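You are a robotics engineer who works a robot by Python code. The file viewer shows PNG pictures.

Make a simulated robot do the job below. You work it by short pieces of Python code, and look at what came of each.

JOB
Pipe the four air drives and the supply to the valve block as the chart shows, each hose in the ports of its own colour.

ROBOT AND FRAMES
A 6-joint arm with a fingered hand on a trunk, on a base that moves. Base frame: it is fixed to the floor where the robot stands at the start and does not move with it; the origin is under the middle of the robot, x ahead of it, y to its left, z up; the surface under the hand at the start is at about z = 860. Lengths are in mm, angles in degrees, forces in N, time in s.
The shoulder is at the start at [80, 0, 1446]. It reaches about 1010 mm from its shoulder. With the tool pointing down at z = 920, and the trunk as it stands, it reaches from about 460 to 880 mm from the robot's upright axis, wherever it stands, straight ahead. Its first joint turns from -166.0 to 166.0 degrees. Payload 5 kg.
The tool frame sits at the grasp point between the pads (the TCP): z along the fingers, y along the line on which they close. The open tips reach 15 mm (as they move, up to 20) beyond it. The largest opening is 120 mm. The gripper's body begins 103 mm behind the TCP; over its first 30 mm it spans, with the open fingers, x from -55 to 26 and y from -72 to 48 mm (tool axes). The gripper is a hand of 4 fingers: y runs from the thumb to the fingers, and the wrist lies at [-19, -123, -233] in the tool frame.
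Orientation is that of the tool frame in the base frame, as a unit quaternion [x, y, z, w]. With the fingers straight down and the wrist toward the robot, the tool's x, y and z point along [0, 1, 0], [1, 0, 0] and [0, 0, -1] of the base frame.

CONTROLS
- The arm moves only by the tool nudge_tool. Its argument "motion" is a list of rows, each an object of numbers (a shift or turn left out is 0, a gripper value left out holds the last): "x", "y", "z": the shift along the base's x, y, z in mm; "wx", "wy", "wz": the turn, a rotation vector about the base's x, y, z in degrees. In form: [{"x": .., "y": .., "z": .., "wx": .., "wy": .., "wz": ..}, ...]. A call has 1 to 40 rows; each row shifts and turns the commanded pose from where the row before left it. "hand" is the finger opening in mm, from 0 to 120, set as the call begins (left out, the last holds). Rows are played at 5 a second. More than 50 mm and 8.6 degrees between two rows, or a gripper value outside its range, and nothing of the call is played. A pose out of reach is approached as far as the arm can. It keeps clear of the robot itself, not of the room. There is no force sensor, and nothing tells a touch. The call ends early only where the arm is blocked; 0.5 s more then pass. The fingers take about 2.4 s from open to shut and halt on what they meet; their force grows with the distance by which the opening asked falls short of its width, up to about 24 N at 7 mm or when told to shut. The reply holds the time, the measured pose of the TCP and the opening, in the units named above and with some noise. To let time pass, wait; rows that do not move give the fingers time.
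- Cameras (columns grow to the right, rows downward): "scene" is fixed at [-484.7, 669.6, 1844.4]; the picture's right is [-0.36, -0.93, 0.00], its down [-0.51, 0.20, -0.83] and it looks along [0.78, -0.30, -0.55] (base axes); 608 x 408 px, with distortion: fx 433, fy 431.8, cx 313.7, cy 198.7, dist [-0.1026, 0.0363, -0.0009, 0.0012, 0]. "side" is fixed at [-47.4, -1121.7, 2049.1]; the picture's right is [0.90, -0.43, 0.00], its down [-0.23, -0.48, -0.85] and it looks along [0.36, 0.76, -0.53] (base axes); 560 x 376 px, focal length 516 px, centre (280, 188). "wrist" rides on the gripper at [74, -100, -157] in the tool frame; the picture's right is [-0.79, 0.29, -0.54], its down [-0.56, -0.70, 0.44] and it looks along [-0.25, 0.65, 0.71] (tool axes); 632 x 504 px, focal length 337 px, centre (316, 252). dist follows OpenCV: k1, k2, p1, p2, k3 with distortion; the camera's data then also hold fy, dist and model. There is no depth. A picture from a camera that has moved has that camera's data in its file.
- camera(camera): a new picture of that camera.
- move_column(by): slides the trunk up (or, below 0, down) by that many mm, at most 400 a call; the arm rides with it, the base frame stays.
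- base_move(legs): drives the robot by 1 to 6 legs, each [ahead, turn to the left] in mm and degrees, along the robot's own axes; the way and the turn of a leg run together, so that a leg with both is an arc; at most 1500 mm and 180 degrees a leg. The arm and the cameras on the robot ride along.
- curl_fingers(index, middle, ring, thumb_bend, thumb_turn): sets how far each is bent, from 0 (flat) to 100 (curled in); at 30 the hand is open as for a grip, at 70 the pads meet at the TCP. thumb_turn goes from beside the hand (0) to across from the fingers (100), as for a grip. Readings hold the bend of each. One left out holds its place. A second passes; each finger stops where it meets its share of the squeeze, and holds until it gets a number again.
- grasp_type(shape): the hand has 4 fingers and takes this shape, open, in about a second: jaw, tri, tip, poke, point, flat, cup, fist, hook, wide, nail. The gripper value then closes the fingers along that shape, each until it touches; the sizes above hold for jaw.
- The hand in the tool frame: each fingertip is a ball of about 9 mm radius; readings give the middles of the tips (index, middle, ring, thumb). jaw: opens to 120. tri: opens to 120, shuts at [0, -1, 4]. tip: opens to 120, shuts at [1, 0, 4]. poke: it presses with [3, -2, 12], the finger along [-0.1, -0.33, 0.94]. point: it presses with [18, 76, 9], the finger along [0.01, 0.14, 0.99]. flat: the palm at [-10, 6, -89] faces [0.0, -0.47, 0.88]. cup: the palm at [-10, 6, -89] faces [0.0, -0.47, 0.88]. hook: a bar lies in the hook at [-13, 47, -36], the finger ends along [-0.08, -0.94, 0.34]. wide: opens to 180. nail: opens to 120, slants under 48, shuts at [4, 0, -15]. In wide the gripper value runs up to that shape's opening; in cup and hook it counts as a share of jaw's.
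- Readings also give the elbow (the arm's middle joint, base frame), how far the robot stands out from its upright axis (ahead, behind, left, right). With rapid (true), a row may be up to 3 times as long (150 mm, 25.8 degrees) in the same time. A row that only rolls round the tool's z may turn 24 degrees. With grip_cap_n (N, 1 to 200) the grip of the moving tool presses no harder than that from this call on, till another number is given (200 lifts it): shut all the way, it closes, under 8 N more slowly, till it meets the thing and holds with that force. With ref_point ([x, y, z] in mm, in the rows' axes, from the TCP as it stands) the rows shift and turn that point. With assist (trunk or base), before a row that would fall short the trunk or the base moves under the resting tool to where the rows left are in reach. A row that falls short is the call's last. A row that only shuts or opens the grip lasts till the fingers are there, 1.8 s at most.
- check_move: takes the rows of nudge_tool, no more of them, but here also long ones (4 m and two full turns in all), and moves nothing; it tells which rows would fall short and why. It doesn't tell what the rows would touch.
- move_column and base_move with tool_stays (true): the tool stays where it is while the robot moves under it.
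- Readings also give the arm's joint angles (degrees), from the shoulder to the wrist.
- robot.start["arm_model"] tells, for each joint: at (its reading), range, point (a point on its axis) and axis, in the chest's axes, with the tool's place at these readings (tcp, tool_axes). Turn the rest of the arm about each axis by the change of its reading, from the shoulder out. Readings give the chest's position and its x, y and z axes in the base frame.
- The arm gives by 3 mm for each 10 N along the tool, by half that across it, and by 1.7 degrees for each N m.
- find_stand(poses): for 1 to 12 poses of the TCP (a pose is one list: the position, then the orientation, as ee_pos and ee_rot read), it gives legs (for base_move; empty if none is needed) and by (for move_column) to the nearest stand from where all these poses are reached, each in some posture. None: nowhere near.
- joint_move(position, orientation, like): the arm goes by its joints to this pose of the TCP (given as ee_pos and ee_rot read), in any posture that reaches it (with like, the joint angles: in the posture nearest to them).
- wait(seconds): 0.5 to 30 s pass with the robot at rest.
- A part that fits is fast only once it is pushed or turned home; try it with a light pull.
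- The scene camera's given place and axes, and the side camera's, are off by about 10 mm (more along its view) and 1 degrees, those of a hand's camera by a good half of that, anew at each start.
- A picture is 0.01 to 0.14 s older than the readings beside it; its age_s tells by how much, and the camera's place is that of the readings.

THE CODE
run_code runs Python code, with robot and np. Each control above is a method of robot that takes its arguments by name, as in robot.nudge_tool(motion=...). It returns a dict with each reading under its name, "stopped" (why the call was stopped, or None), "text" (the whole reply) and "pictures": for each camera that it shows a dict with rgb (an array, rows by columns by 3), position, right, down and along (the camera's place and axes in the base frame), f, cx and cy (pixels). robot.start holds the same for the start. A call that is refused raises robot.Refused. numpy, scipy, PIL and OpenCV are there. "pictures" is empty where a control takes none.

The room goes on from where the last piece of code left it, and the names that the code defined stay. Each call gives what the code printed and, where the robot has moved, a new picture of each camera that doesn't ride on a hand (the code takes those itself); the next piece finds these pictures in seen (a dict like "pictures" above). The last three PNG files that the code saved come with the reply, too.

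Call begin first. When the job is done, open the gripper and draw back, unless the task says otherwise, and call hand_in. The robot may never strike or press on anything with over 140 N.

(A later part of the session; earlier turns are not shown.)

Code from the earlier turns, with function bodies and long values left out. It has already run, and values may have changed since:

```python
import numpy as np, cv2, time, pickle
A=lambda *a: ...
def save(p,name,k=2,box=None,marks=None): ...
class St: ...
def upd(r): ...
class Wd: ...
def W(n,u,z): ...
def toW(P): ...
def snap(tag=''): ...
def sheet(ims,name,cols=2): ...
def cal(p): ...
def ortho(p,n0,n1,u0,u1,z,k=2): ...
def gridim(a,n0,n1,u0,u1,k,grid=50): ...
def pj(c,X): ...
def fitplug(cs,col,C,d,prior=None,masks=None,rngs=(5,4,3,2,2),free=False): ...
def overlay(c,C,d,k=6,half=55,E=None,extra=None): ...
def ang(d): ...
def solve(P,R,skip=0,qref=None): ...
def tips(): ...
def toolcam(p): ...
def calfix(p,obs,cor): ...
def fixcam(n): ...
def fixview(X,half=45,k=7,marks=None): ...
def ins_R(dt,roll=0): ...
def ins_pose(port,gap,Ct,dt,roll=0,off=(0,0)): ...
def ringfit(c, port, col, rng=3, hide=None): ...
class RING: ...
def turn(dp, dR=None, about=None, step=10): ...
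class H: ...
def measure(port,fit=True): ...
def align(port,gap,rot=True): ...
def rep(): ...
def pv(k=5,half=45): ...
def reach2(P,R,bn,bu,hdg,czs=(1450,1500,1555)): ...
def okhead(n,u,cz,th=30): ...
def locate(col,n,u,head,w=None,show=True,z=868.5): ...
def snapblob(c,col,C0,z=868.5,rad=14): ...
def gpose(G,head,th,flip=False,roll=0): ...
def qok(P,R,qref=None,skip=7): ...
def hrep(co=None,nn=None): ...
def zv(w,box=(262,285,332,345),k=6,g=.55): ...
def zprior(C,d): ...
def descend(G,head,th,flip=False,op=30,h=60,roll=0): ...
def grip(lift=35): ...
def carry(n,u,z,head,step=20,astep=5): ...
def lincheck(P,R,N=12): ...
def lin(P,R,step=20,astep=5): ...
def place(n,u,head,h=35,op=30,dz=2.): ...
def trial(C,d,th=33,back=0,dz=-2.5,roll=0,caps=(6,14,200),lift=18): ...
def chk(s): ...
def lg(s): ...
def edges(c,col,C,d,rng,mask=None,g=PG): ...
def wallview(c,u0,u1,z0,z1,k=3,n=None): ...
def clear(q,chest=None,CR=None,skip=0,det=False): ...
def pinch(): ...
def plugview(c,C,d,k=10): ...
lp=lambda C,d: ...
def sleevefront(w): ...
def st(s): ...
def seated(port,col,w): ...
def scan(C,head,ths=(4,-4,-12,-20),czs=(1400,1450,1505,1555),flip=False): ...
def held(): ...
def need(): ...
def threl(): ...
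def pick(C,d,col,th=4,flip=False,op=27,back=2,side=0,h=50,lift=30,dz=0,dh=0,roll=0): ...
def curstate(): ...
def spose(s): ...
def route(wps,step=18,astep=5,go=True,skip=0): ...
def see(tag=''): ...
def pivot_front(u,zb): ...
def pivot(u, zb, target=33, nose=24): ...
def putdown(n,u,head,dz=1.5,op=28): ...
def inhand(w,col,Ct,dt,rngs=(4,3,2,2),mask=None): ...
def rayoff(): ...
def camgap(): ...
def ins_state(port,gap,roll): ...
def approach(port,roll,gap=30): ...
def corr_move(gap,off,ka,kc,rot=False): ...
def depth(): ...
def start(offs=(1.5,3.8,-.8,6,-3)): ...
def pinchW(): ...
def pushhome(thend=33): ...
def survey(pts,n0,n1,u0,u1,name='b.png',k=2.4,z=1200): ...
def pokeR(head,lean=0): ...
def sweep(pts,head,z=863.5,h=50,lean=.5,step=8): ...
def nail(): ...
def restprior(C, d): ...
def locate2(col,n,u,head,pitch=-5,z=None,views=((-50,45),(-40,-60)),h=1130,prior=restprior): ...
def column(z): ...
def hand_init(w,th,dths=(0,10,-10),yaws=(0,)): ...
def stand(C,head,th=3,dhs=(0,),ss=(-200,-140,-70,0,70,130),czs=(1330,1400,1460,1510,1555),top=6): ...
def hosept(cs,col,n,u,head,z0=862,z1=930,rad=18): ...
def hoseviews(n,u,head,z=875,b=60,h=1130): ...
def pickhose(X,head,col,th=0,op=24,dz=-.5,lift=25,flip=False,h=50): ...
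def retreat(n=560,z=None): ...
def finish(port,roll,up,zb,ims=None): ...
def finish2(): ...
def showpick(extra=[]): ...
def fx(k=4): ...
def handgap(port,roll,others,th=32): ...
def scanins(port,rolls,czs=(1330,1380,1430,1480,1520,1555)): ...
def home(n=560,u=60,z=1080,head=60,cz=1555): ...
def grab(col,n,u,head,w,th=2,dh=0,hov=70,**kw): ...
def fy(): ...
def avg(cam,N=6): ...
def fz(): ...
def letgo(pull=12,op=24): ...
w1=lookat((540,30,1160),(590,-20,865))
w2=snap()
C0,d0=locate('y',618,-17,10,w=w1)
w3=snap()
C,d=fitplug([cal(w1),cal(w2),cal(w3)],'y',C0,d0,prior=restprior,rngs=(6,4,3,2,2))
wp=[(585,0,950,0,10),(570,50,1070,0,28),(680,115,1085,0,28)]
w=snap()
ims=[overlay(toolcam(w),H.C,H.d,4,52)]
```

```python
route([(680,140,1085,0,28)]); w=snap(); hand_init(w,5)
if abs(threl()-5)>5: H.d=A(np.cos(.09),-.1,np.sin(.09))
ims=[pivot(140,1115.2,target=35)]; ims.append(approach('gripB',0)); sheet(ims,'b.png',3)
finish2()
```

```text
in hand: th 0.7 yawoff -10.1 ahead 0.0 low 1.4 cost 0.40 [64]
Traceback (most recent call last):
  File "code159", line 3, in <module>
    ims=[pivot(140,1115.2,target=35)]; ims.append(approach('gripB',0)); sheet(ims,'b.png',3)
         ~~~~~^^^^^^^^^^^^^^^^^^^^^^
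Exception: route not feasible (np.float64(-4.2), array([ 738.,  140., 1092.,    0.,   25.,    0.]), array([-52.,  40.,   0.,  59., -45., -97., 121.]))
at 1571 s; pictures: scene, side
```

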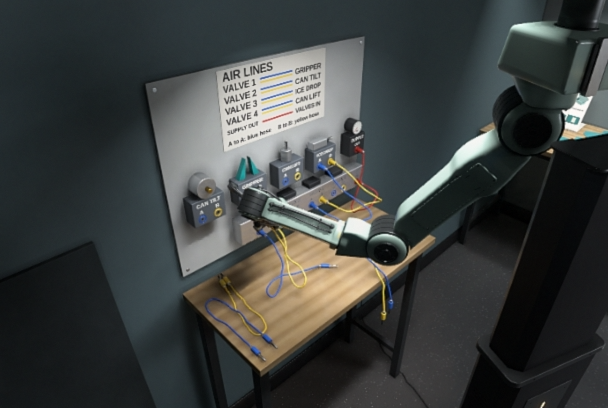

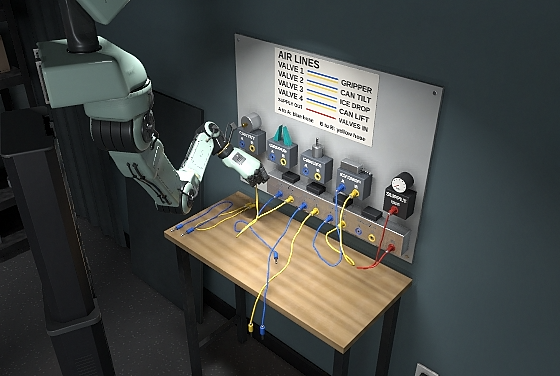

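```python
def pivot(u,zb,target=33,nose=24):
    t0=threl(); th=max(t0+24,28); up=th-t0; n=Wd.face-41*np.cos(np.radians(up))+10
    zc=lambda a: zb-3-41*np.sin(np.radians(a))+3.5
    route([(Wd.face-62,u,zc(up)-7,0,th),(n,u,zc(up)-7,0,th)],step=12)
    route([(n,u,zc(up),0,th),(n,u,zc(nose),0,th+1),(n,u,zc(nose),0,target+nose)],step=5,astep=4); pivot.w=snap()
    route([(n,u,zc(nose)-8,0,target+nose),(Wd.face-62,u,zc(nose)-8,0,target+nose)],step=12)
    w=snap(); need(); hand_init(w,target-5); return overlay(toolcam(w),H.C,H.d,4,52)
ims=[pivot(140,1115.2,target=36)]; ims.append(approach('gripB',0)); sheet(ims,'b.png',3)
finish2()
```

```text
in hand: th 29.9 yawoff 2.8 ahead 0.6 low 1.8 cost 0.45 [64]
front in hand: th 23.2 yawoff -3.6 ahead 1.4 low 0.9 cost 0.75 [68]
off 1.5 th 30.8 e [-3.27 -2.46 -5.11] along 5.6 clear 47 depth 4.6 pushed 0.2 turned 2.0
a [-29.39  -1.59   1.24] clr 29; 5 [-22.07  -0.6    3.45] clr 23; 5 [-19.53  -0.71   2.44] clr 20; 5 [-12.34  -0.03   3.05] clr 14; last [-11.19  -0.63   3.85] clr 11; extra 15
at 1602 s; pictures: scene, side, b.png, a.png
```

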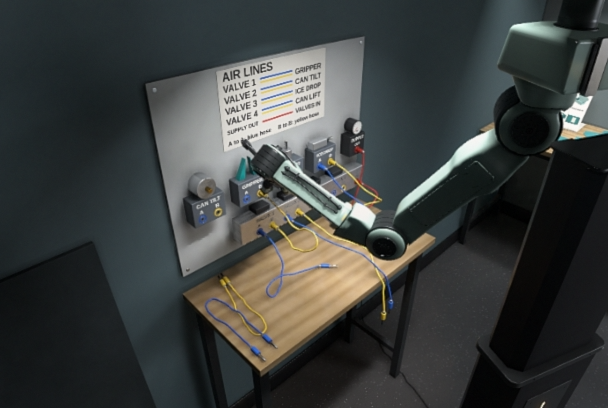

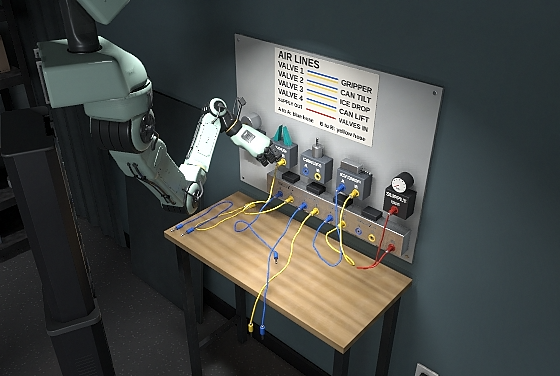

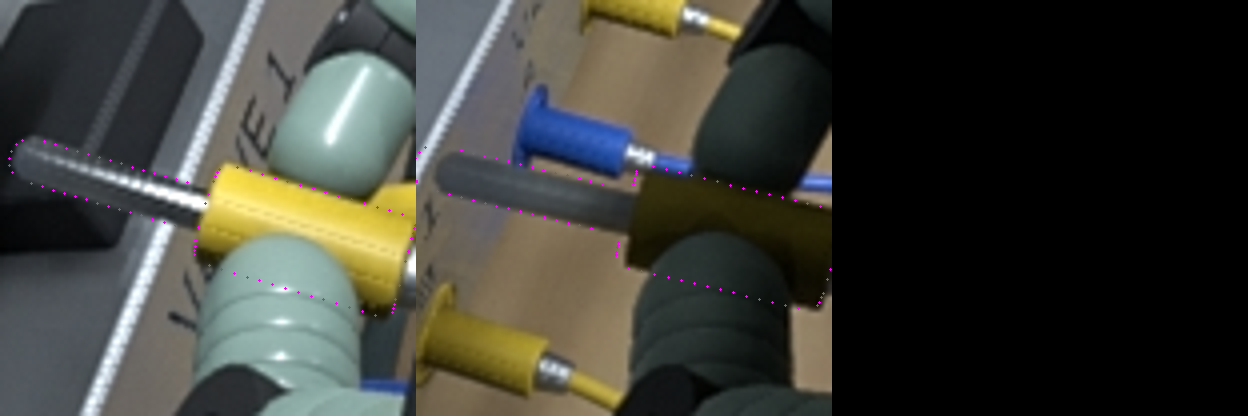

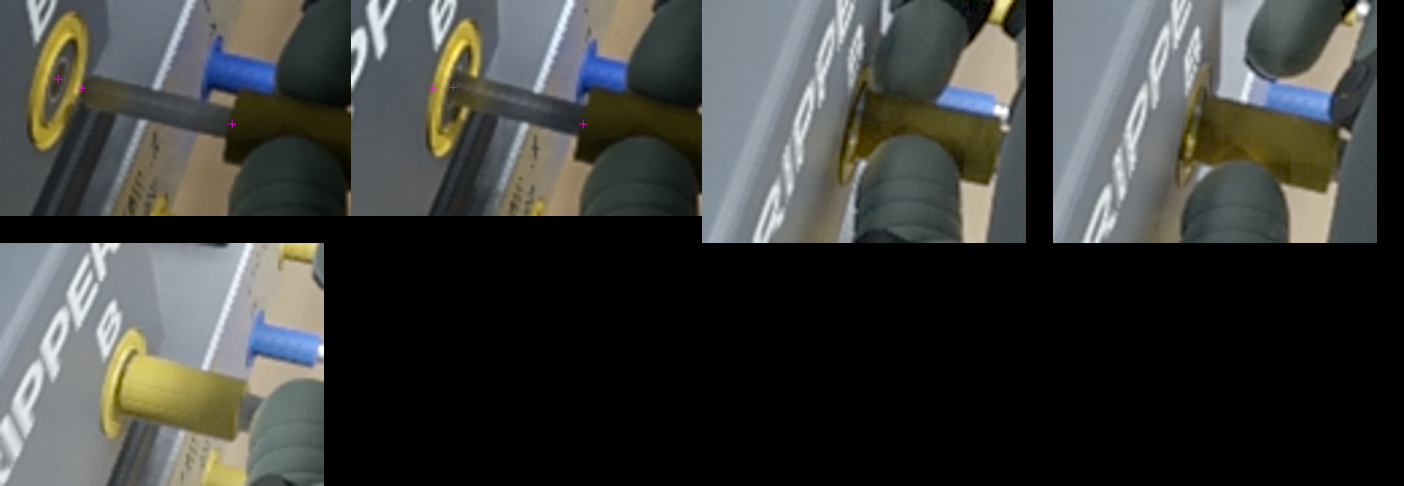

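```python
retreat(600,1230); route([(540,20,1180,40,20,0)],step=22)
w1=snap()
sd=robot.camera(camera='side')['pictures']['side']; sc=robot.camera(camera='scene')['pictures']['scene']
sheet([save(sc,None,5,(220,170,380,330)),save(sd,None,5,(180,140,340,300))],'a.png'); save(w1,'b.png',1.5)
```

```text
at 1606 s; pictures: scene, side, a.png, b.png
```

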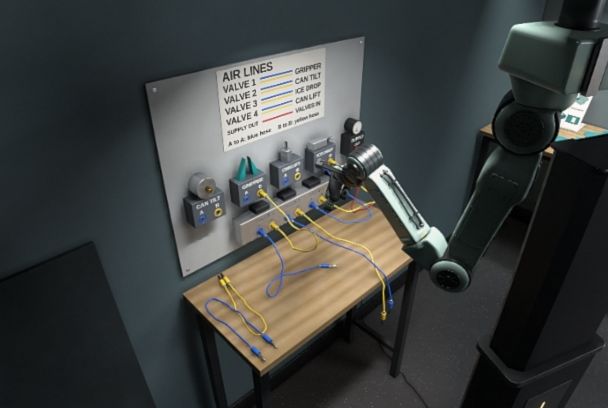

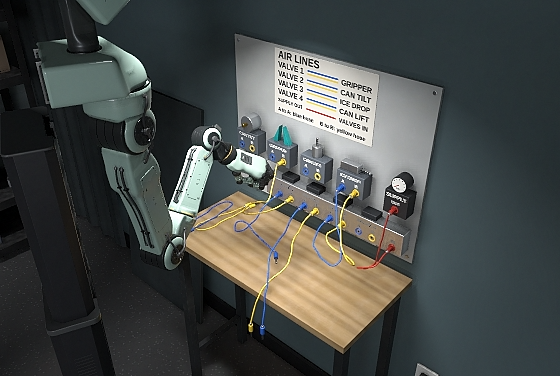

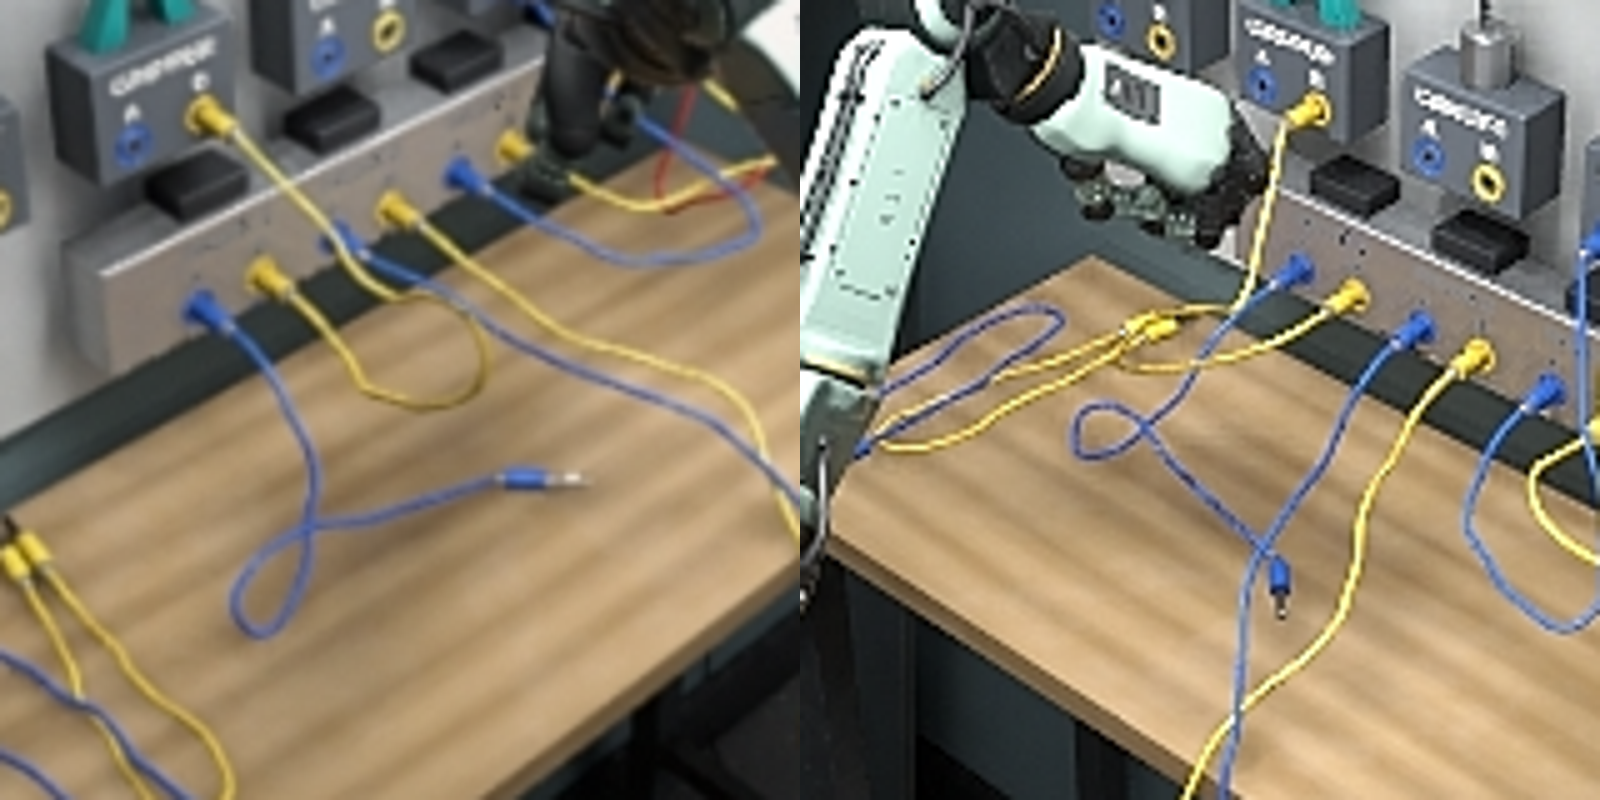

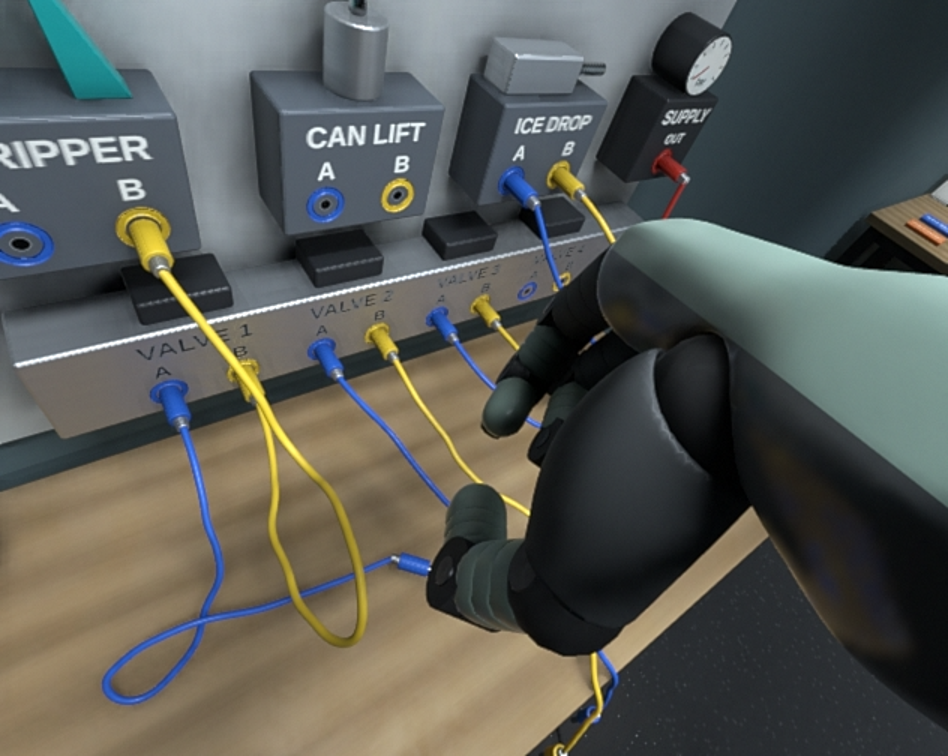

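```python
route([(500,-20,1090,90,10,0),(490,-30,1020,160,5,0)],step=20); w1=snap()
c=cal(w1); print(pj(c,W(578,-30,868)[None]))
C0,d0=locate('b',578,-30,232,w=w1); sheet(locate.im,'a.png')
print(stand(C0,ang(d0)[0]%360,dhs=(0,-10,-15,-20),ss=(0,),czs=(1555,)))
```

```text
[[328.65 380.92]]
plug [578.   -30.   869.44] [-128.     -3.55] cost 0.00 [0]
[]
at 1612 s; pictures: scene, side, a.png
```

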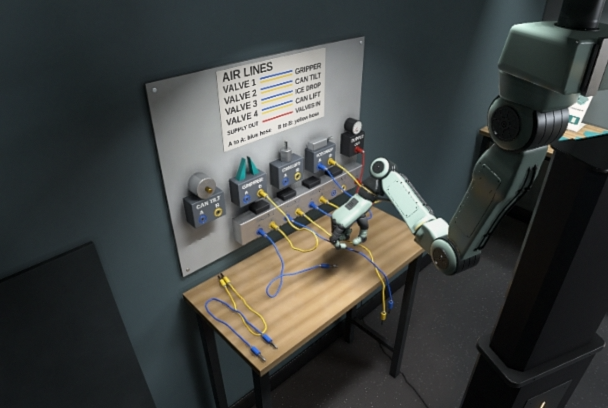

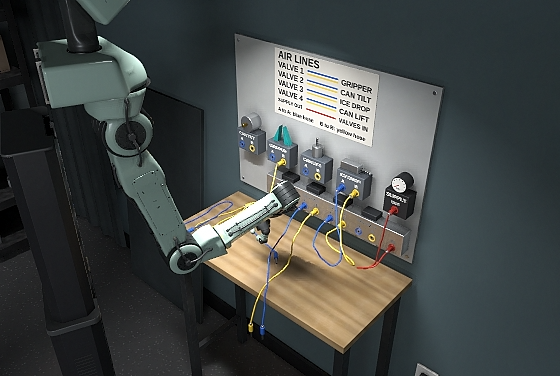

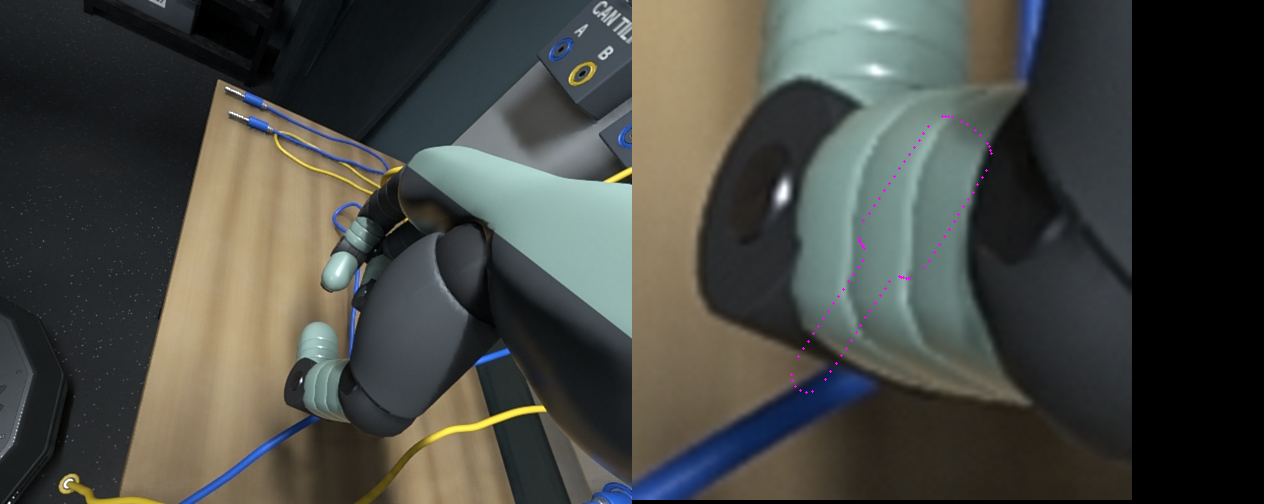

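```python
route([(500,-60,1060,90,5,0),(540,-90,1020,70,5,0)],step=20); w1=snap()
c=cal(w1); print(pj(c,W(578,-30,868)[None]))
C0,d0=locate('b',578,-30,232,w=w1); sheet(locate.im,'a.png')
for hh in (170,185,200,210,-60,-50): print(hh,stand(C0,hh,ss=(0,),czs=(1480,1555)))
```

```text
[[178.59 320.89]]
plug [589.16 -27.6  869.58] [-132.2    -8.12] cost 0.22 [86]
170 [(25, 0, 0, 1555, -100), (15, 0, 0, 1480, -90)]
185 [(21, 0, 0, 1555, -114), (9, 0, 0, 1480, -103)]
200 [(4, 0, 0, 1480, -117)]
210 [(2, 0, 0, 1480, -126)]
-60 [(-9, 0, 0, 1480, 159)]
-50 [(-9, 0, 0, 1480, 149)]
at 1617 s; pictures: scene, side, a.png
```

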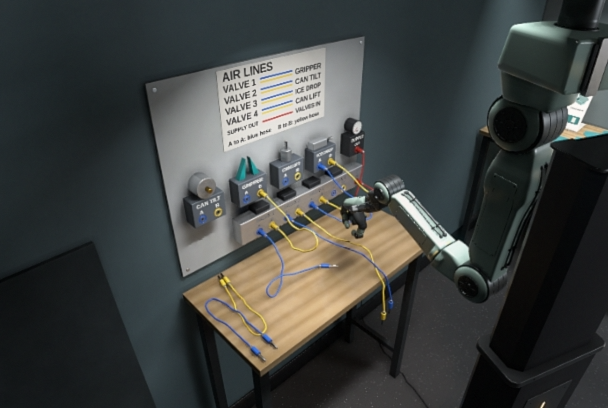

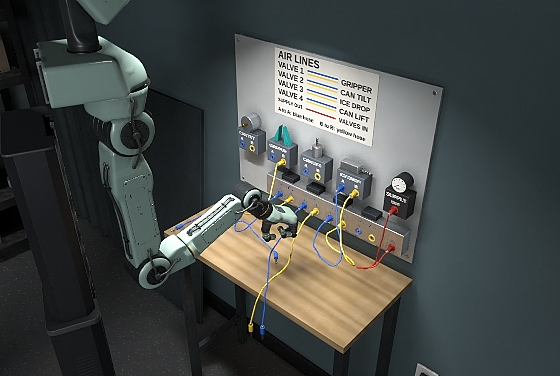

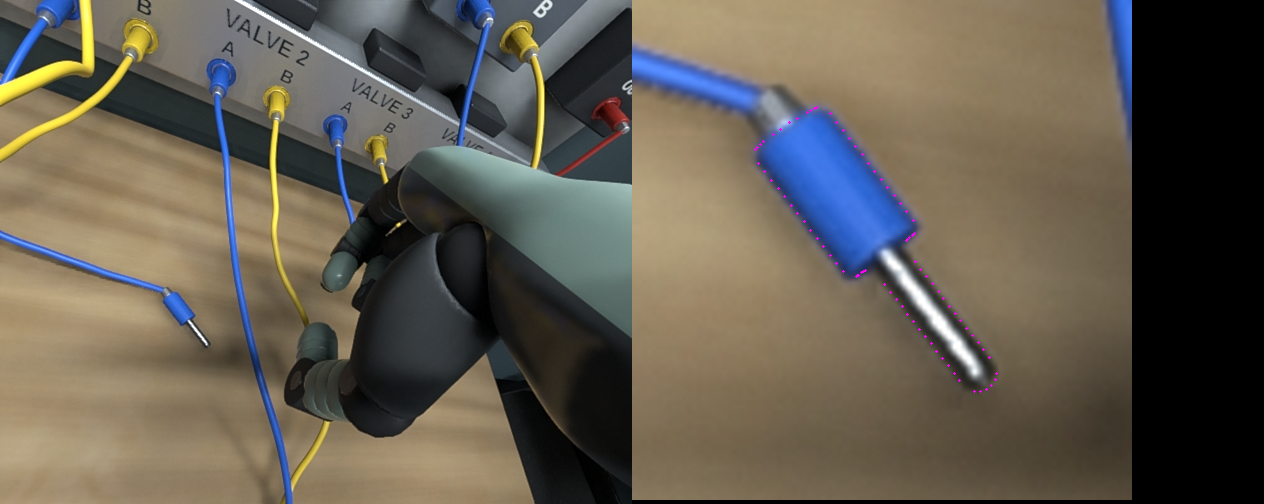

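```python
ws=sweep([(590,-58),(572,-47),(561,-31),(557,-15),(557,-6)],120,h=55)
nail()
route([(510,-60,1040,90,5,0),(540,-90,1020,70,5,0)],step=20); w1=snap()
sheet([gridim(ortho(cal(w1),480,720,-120,200,866,2.6),480,720,-120,200,2.6),save(w1,None,1.3)],'a.png',2)
```

```text
at 1638 s; pictures: scene, side, a.png
```

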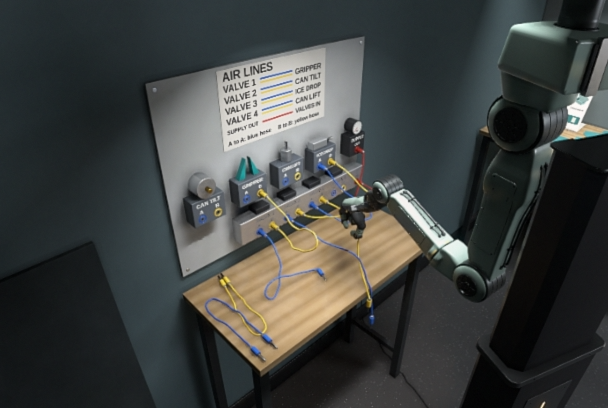

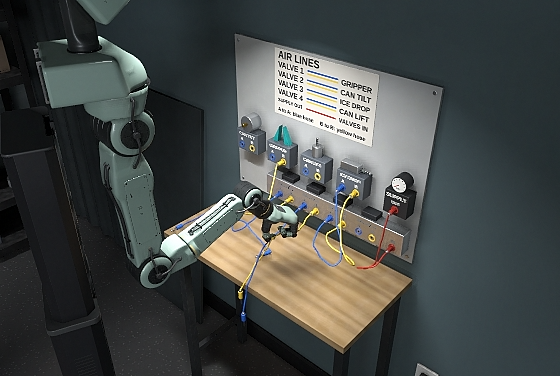

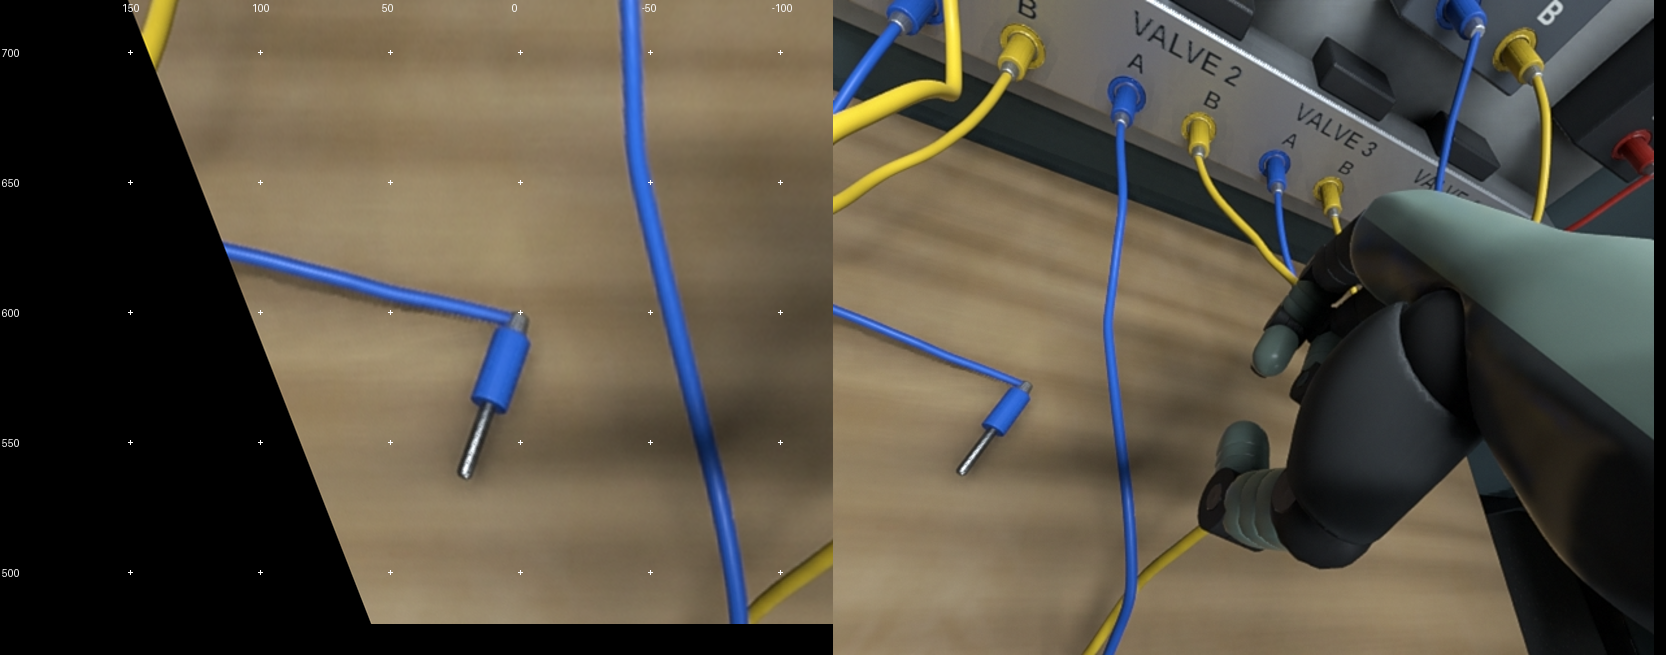

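```python
C0,d0=locate('b',578,8,161,w=w1)
wp=[(490,-40,1030,120,5,0),(480,20,960,168,3,0),(520,25,905,168,3,0),(582,12,898,168,3,0)]
print(route(wp,go=False)); route(wp,step=14); w3=snap()
C,d=fitplug([cal(w1),cal(w3)],'b',C0,d0,prior=restprior,rngs=(6,4,3,2,2)); print(toW(C),ang(d),'cost %.2f'%fitplug.cost,fitplug.n)
i1=overlay(cal(w3),C,d,3.3,50); pick.im=[]
if fitplug.cost<.7 and np.linalg.norm(C-C0)<4:
    try: pick(C,d,'b',th=2,back=2,dh=7,op=26,lift=20,h=24)
    finally: showpick([i1])
    print(curstate())
else: sheet([i1,save(w3,None,1)],'a.png')
```

```text
plug [576.83   7.5  868.04] [160.35  -0.  ] cost 0.14 [86]
(np.float64(15.9), array([480.,  20., 960., 168.,   3.,   0.]), array([-12.,   6.,   0.,  95.,  39., -99., -80.]))
[577.07   7.32 868.88] [160.07  -0.83] cost 0.28 [86, 66]
at [ 0.75 -0.54  2.3 ]
in hand: th 3.8 yawoff -1.0 ahead 1.5 low 2.1 cost 0.14 [62]
[578.9    7.18 887.81 167.31   2.08   0.07]
at 1657 s; pictures: scene, side, a.png
```

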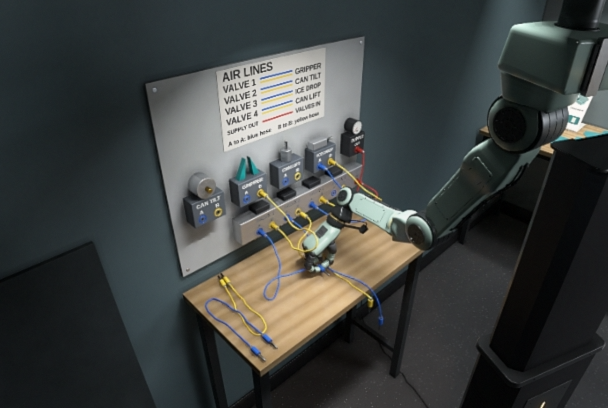

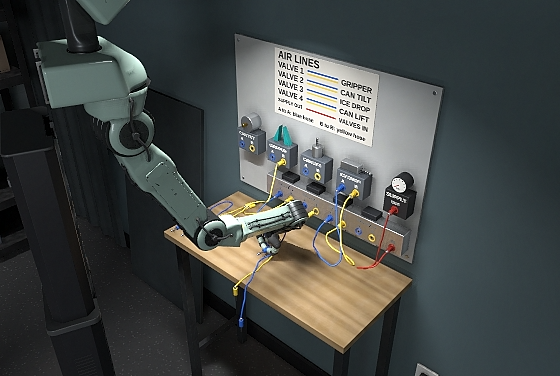

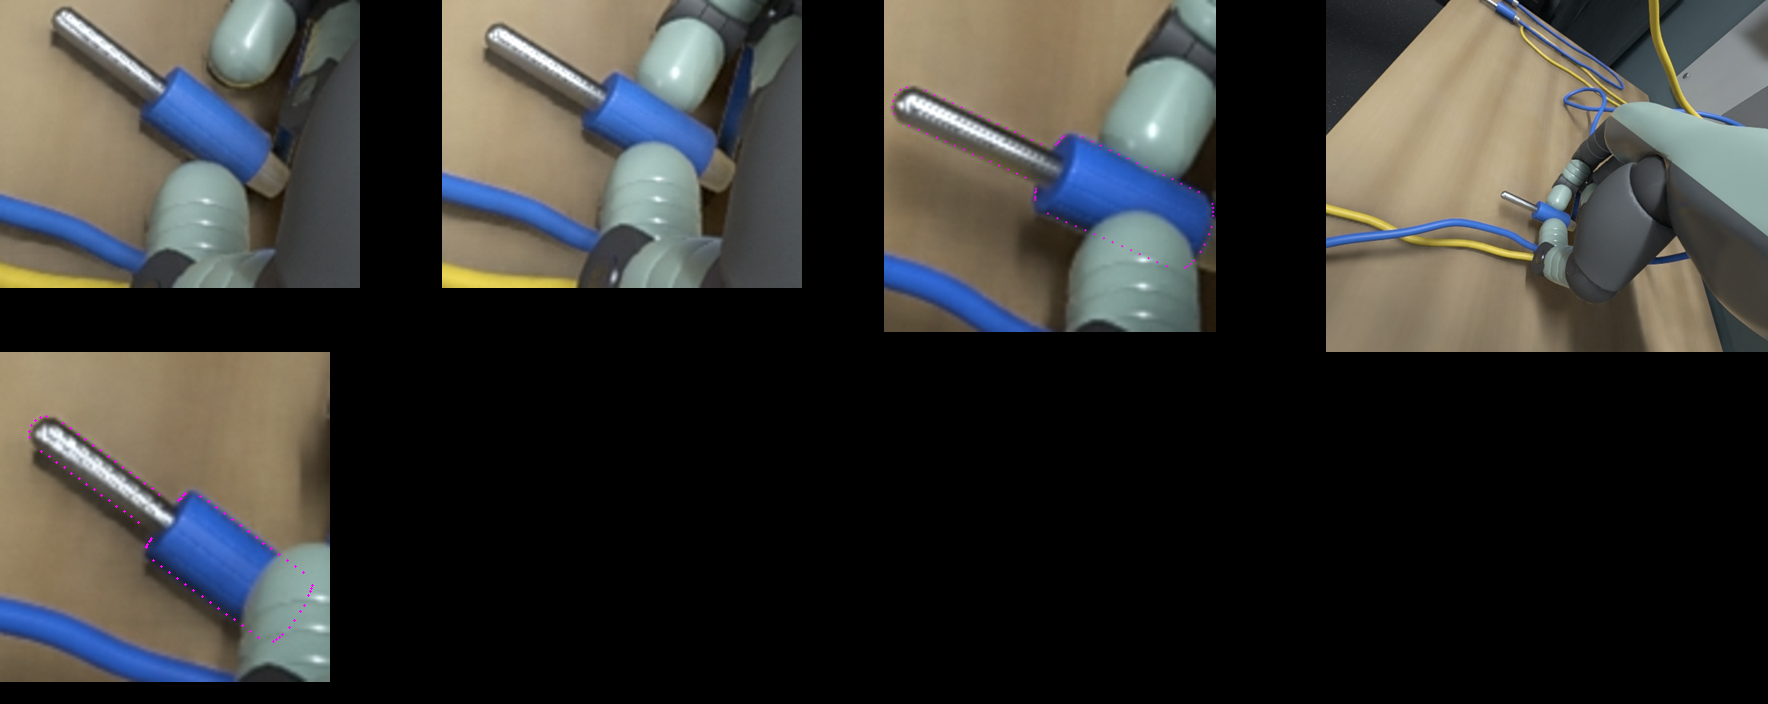

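```python
wp=[(475,20,930,160,5),(470,190,990,100,15),(560,250,1070,40,30),(680,245,1085,0,30)]
print(route(wp+[(738,245,1092,0,28),(738,245,1098,0,58)],go=False))
route(wp,step=16); w=snap(); need(); hand_init(w,4); ims=[overlay(toolcam(w),H.C,H.d,4,52)]
sheet(ims+fx(2.6),'a.png',3)
```

```text
(np.float64(10.9), array([ 738.,  245., 1098.,    0.,   58.,    0.]), array([-64.,  39.,   0.,  46., -65., -82., 161.]))
in hand: th 2.9 yawoff -2.0 ahead 1.2 low 2.2 cost 0.29 [64]
at 1671 s; pictures: scene, side, a.png
```

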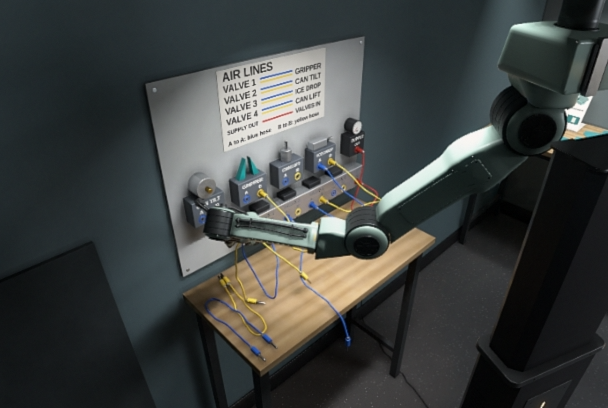

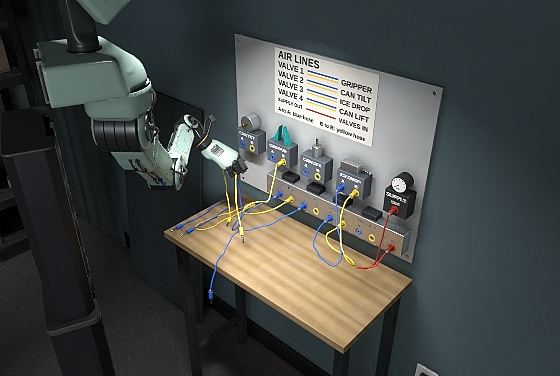

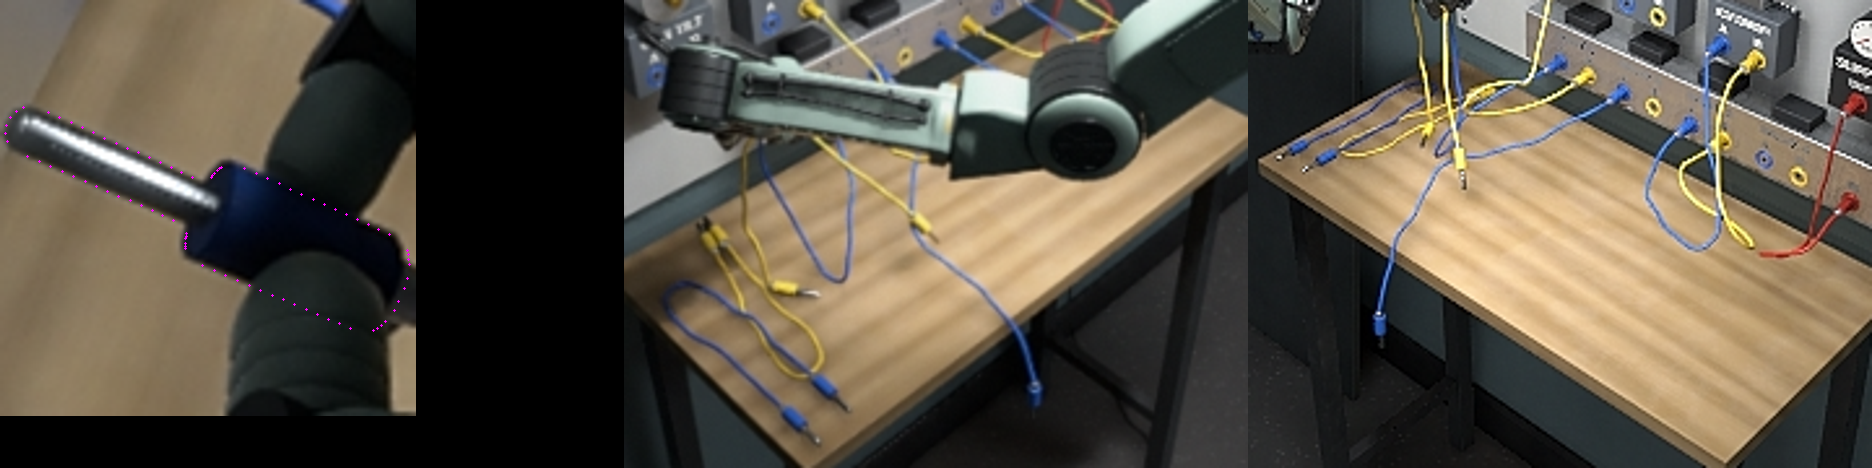

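```python
sd=avg('side'); sc=avg('scene')
sheet([save(sd,None,7,(170,105,300,255)),save(sc,None,7,(195,190,335,340))],'a.png'); zv(w,(0,0,632,504),1.5,.8).save('b.png')
```

```text
at 1674 s; pictures: a.png, b.png
```

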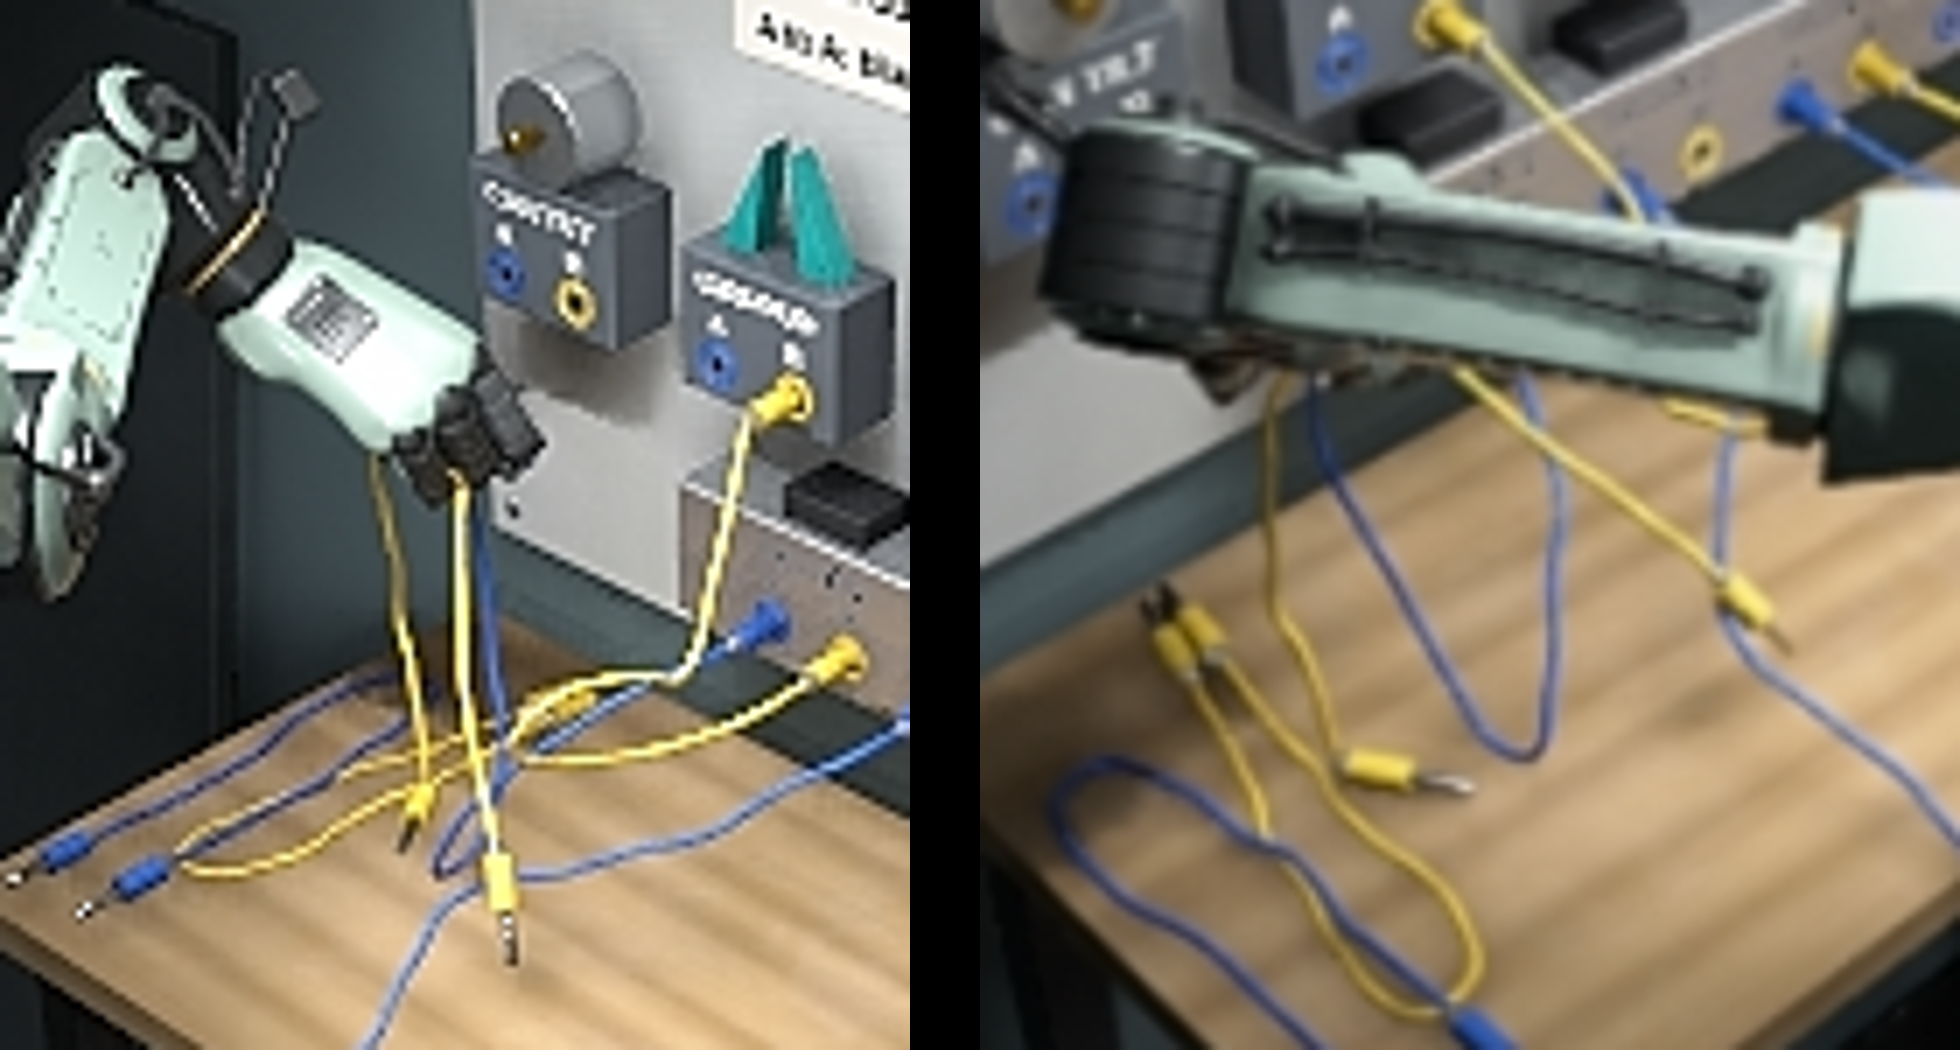

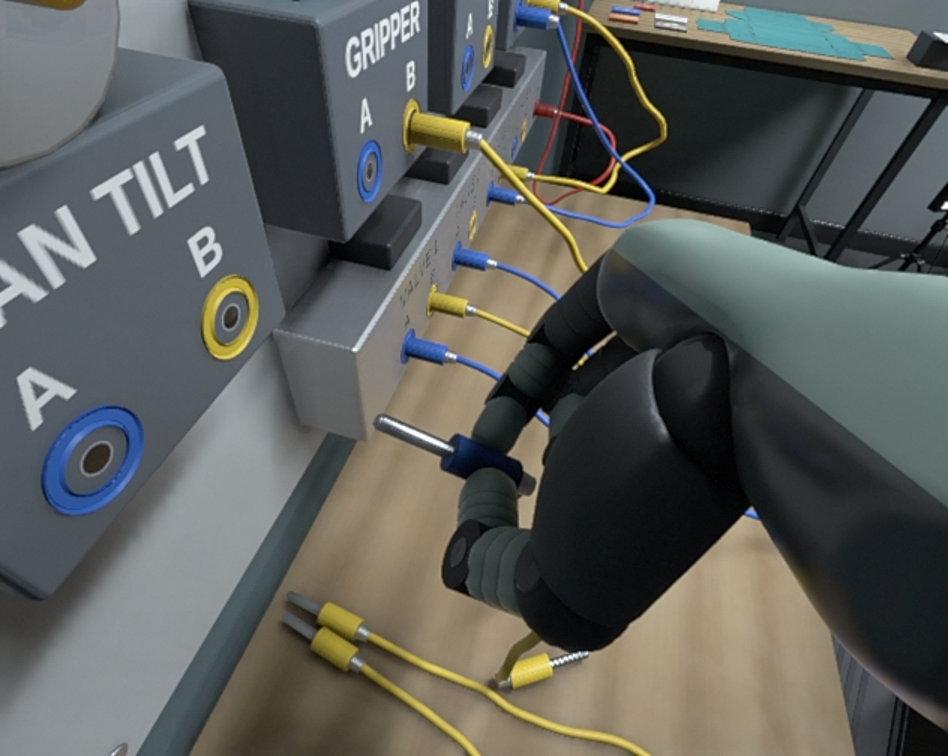

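```python
print(tips()); print({k:v for k,v in St.r.items() if k not in('pictures','text')})
wp=[(600,240,1110,30,25),(520,190,1120,60,15),(495,60,1060,70,10),(490,-60,980,70,5)]
print(route(wp,go=False)); route(wp,step=12); see(); sheet(fx(),'a.png')
```

```text
[[  5.4   9.8 -14.2]
 [-11.5  -2.4 -68.6]
 [-32.8  -5.6 -78.1]
 [  0.6 -16.3 -17.3]]
{'stopped': None, 't': 1669.4, 'ee_pos': [531.4, 496.4, 1069.2], 'ee_rot': [0.948, 0.184, 0.256, -0.041], 'opening': 5.7, 'shape': 'nail', 'bend': [75.0, 100.0, 100.0, 48.0, 100.0], 'fingertips': [[5.4, 9.8, -14.2], [-11.5, -2.4, -68.6], [-32.8, -5.6, -78.1], [0.6, -16.3, -17.3]], 'joint angles': [-63.5, 39.1, 0.0, 57.1, -47.4, -100.6, 134.5], 'elbow': [208.8, 256.7, 1259.5], 'trunk travel left (down, up)': [-832.0, 8.0], 'robot x, y, heading': [-0.3, 0.6, -0.1], 'stands out': [551.0, 296.0, 626.0, 338.0], 'chest position': [0.9, -0.4, 1552.4], 'chest axes': [[1.0, 0.0, -0.0002], [0.0, 1.0, -0.0005], [0.0002, 0.0005, 1.0]]}
(np.float64(14.2), array([ 668.,  245., 1088.,    4.,   29.,   -0.]), array([ -64.,   35.,    0.,   65.,  -47., -101.,  129.]))
 in hand: th 11.7 yawoff 4.0 ahead 1.9 low 2.7 cost 0.48 [64]
at 1684 s; pictures: scene, side, a.png
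```

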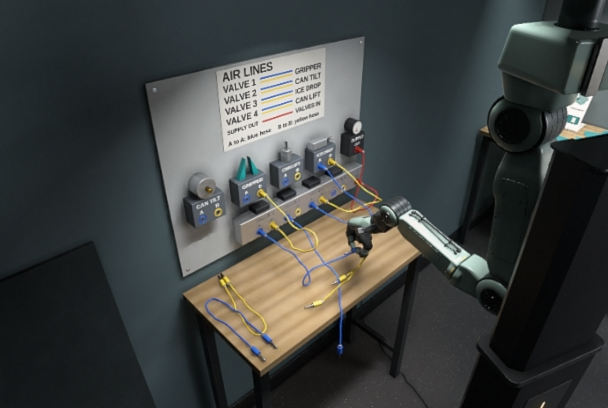

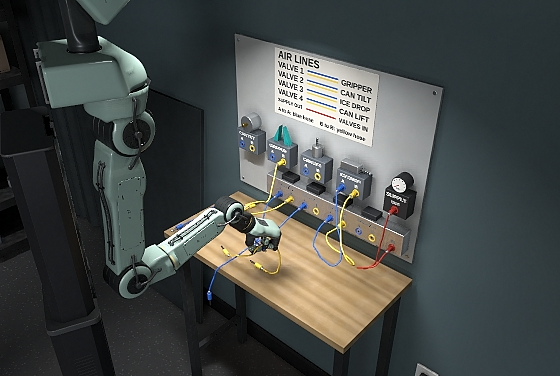

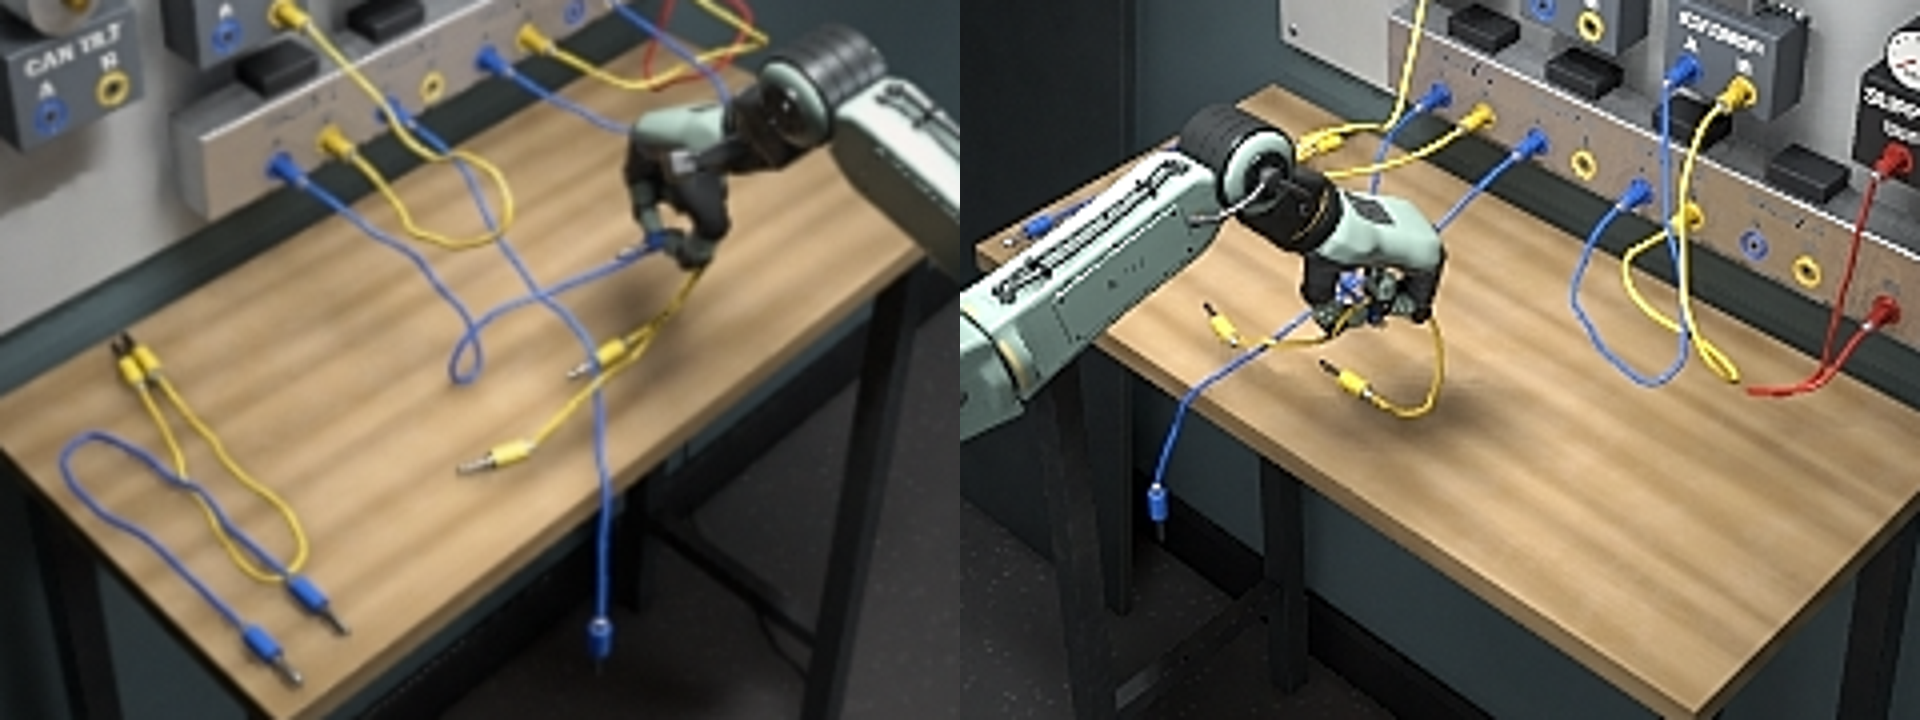

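```python
route([(530,-85,935,75,3)],step=10); a=fx(3.3)
r=upd(robot.curl_fingers(middle=45,ring=40)); upd(robot.wait(seconds=1)); print(St.r['bend'],tips(),St.r['shape'],St.r['opening'])
b=fx(3.3); w=snap()
sheet(a+b,'a.png'); zv(w,(0,0,632,504),1.3,.8).save('b.png')
```

```text
[75.0, 87.0, 89.0, 48.0, 100.0] [[  5.4   9.8 -14.2]
 [-11.6   1.2 -45.6]
 [-35.3  -5.4 -53.3]
 [  0.9 -15.7 -16.5]] fingers 11.4
at 1689 s; pictures: scene, side, a.png, b.png
```

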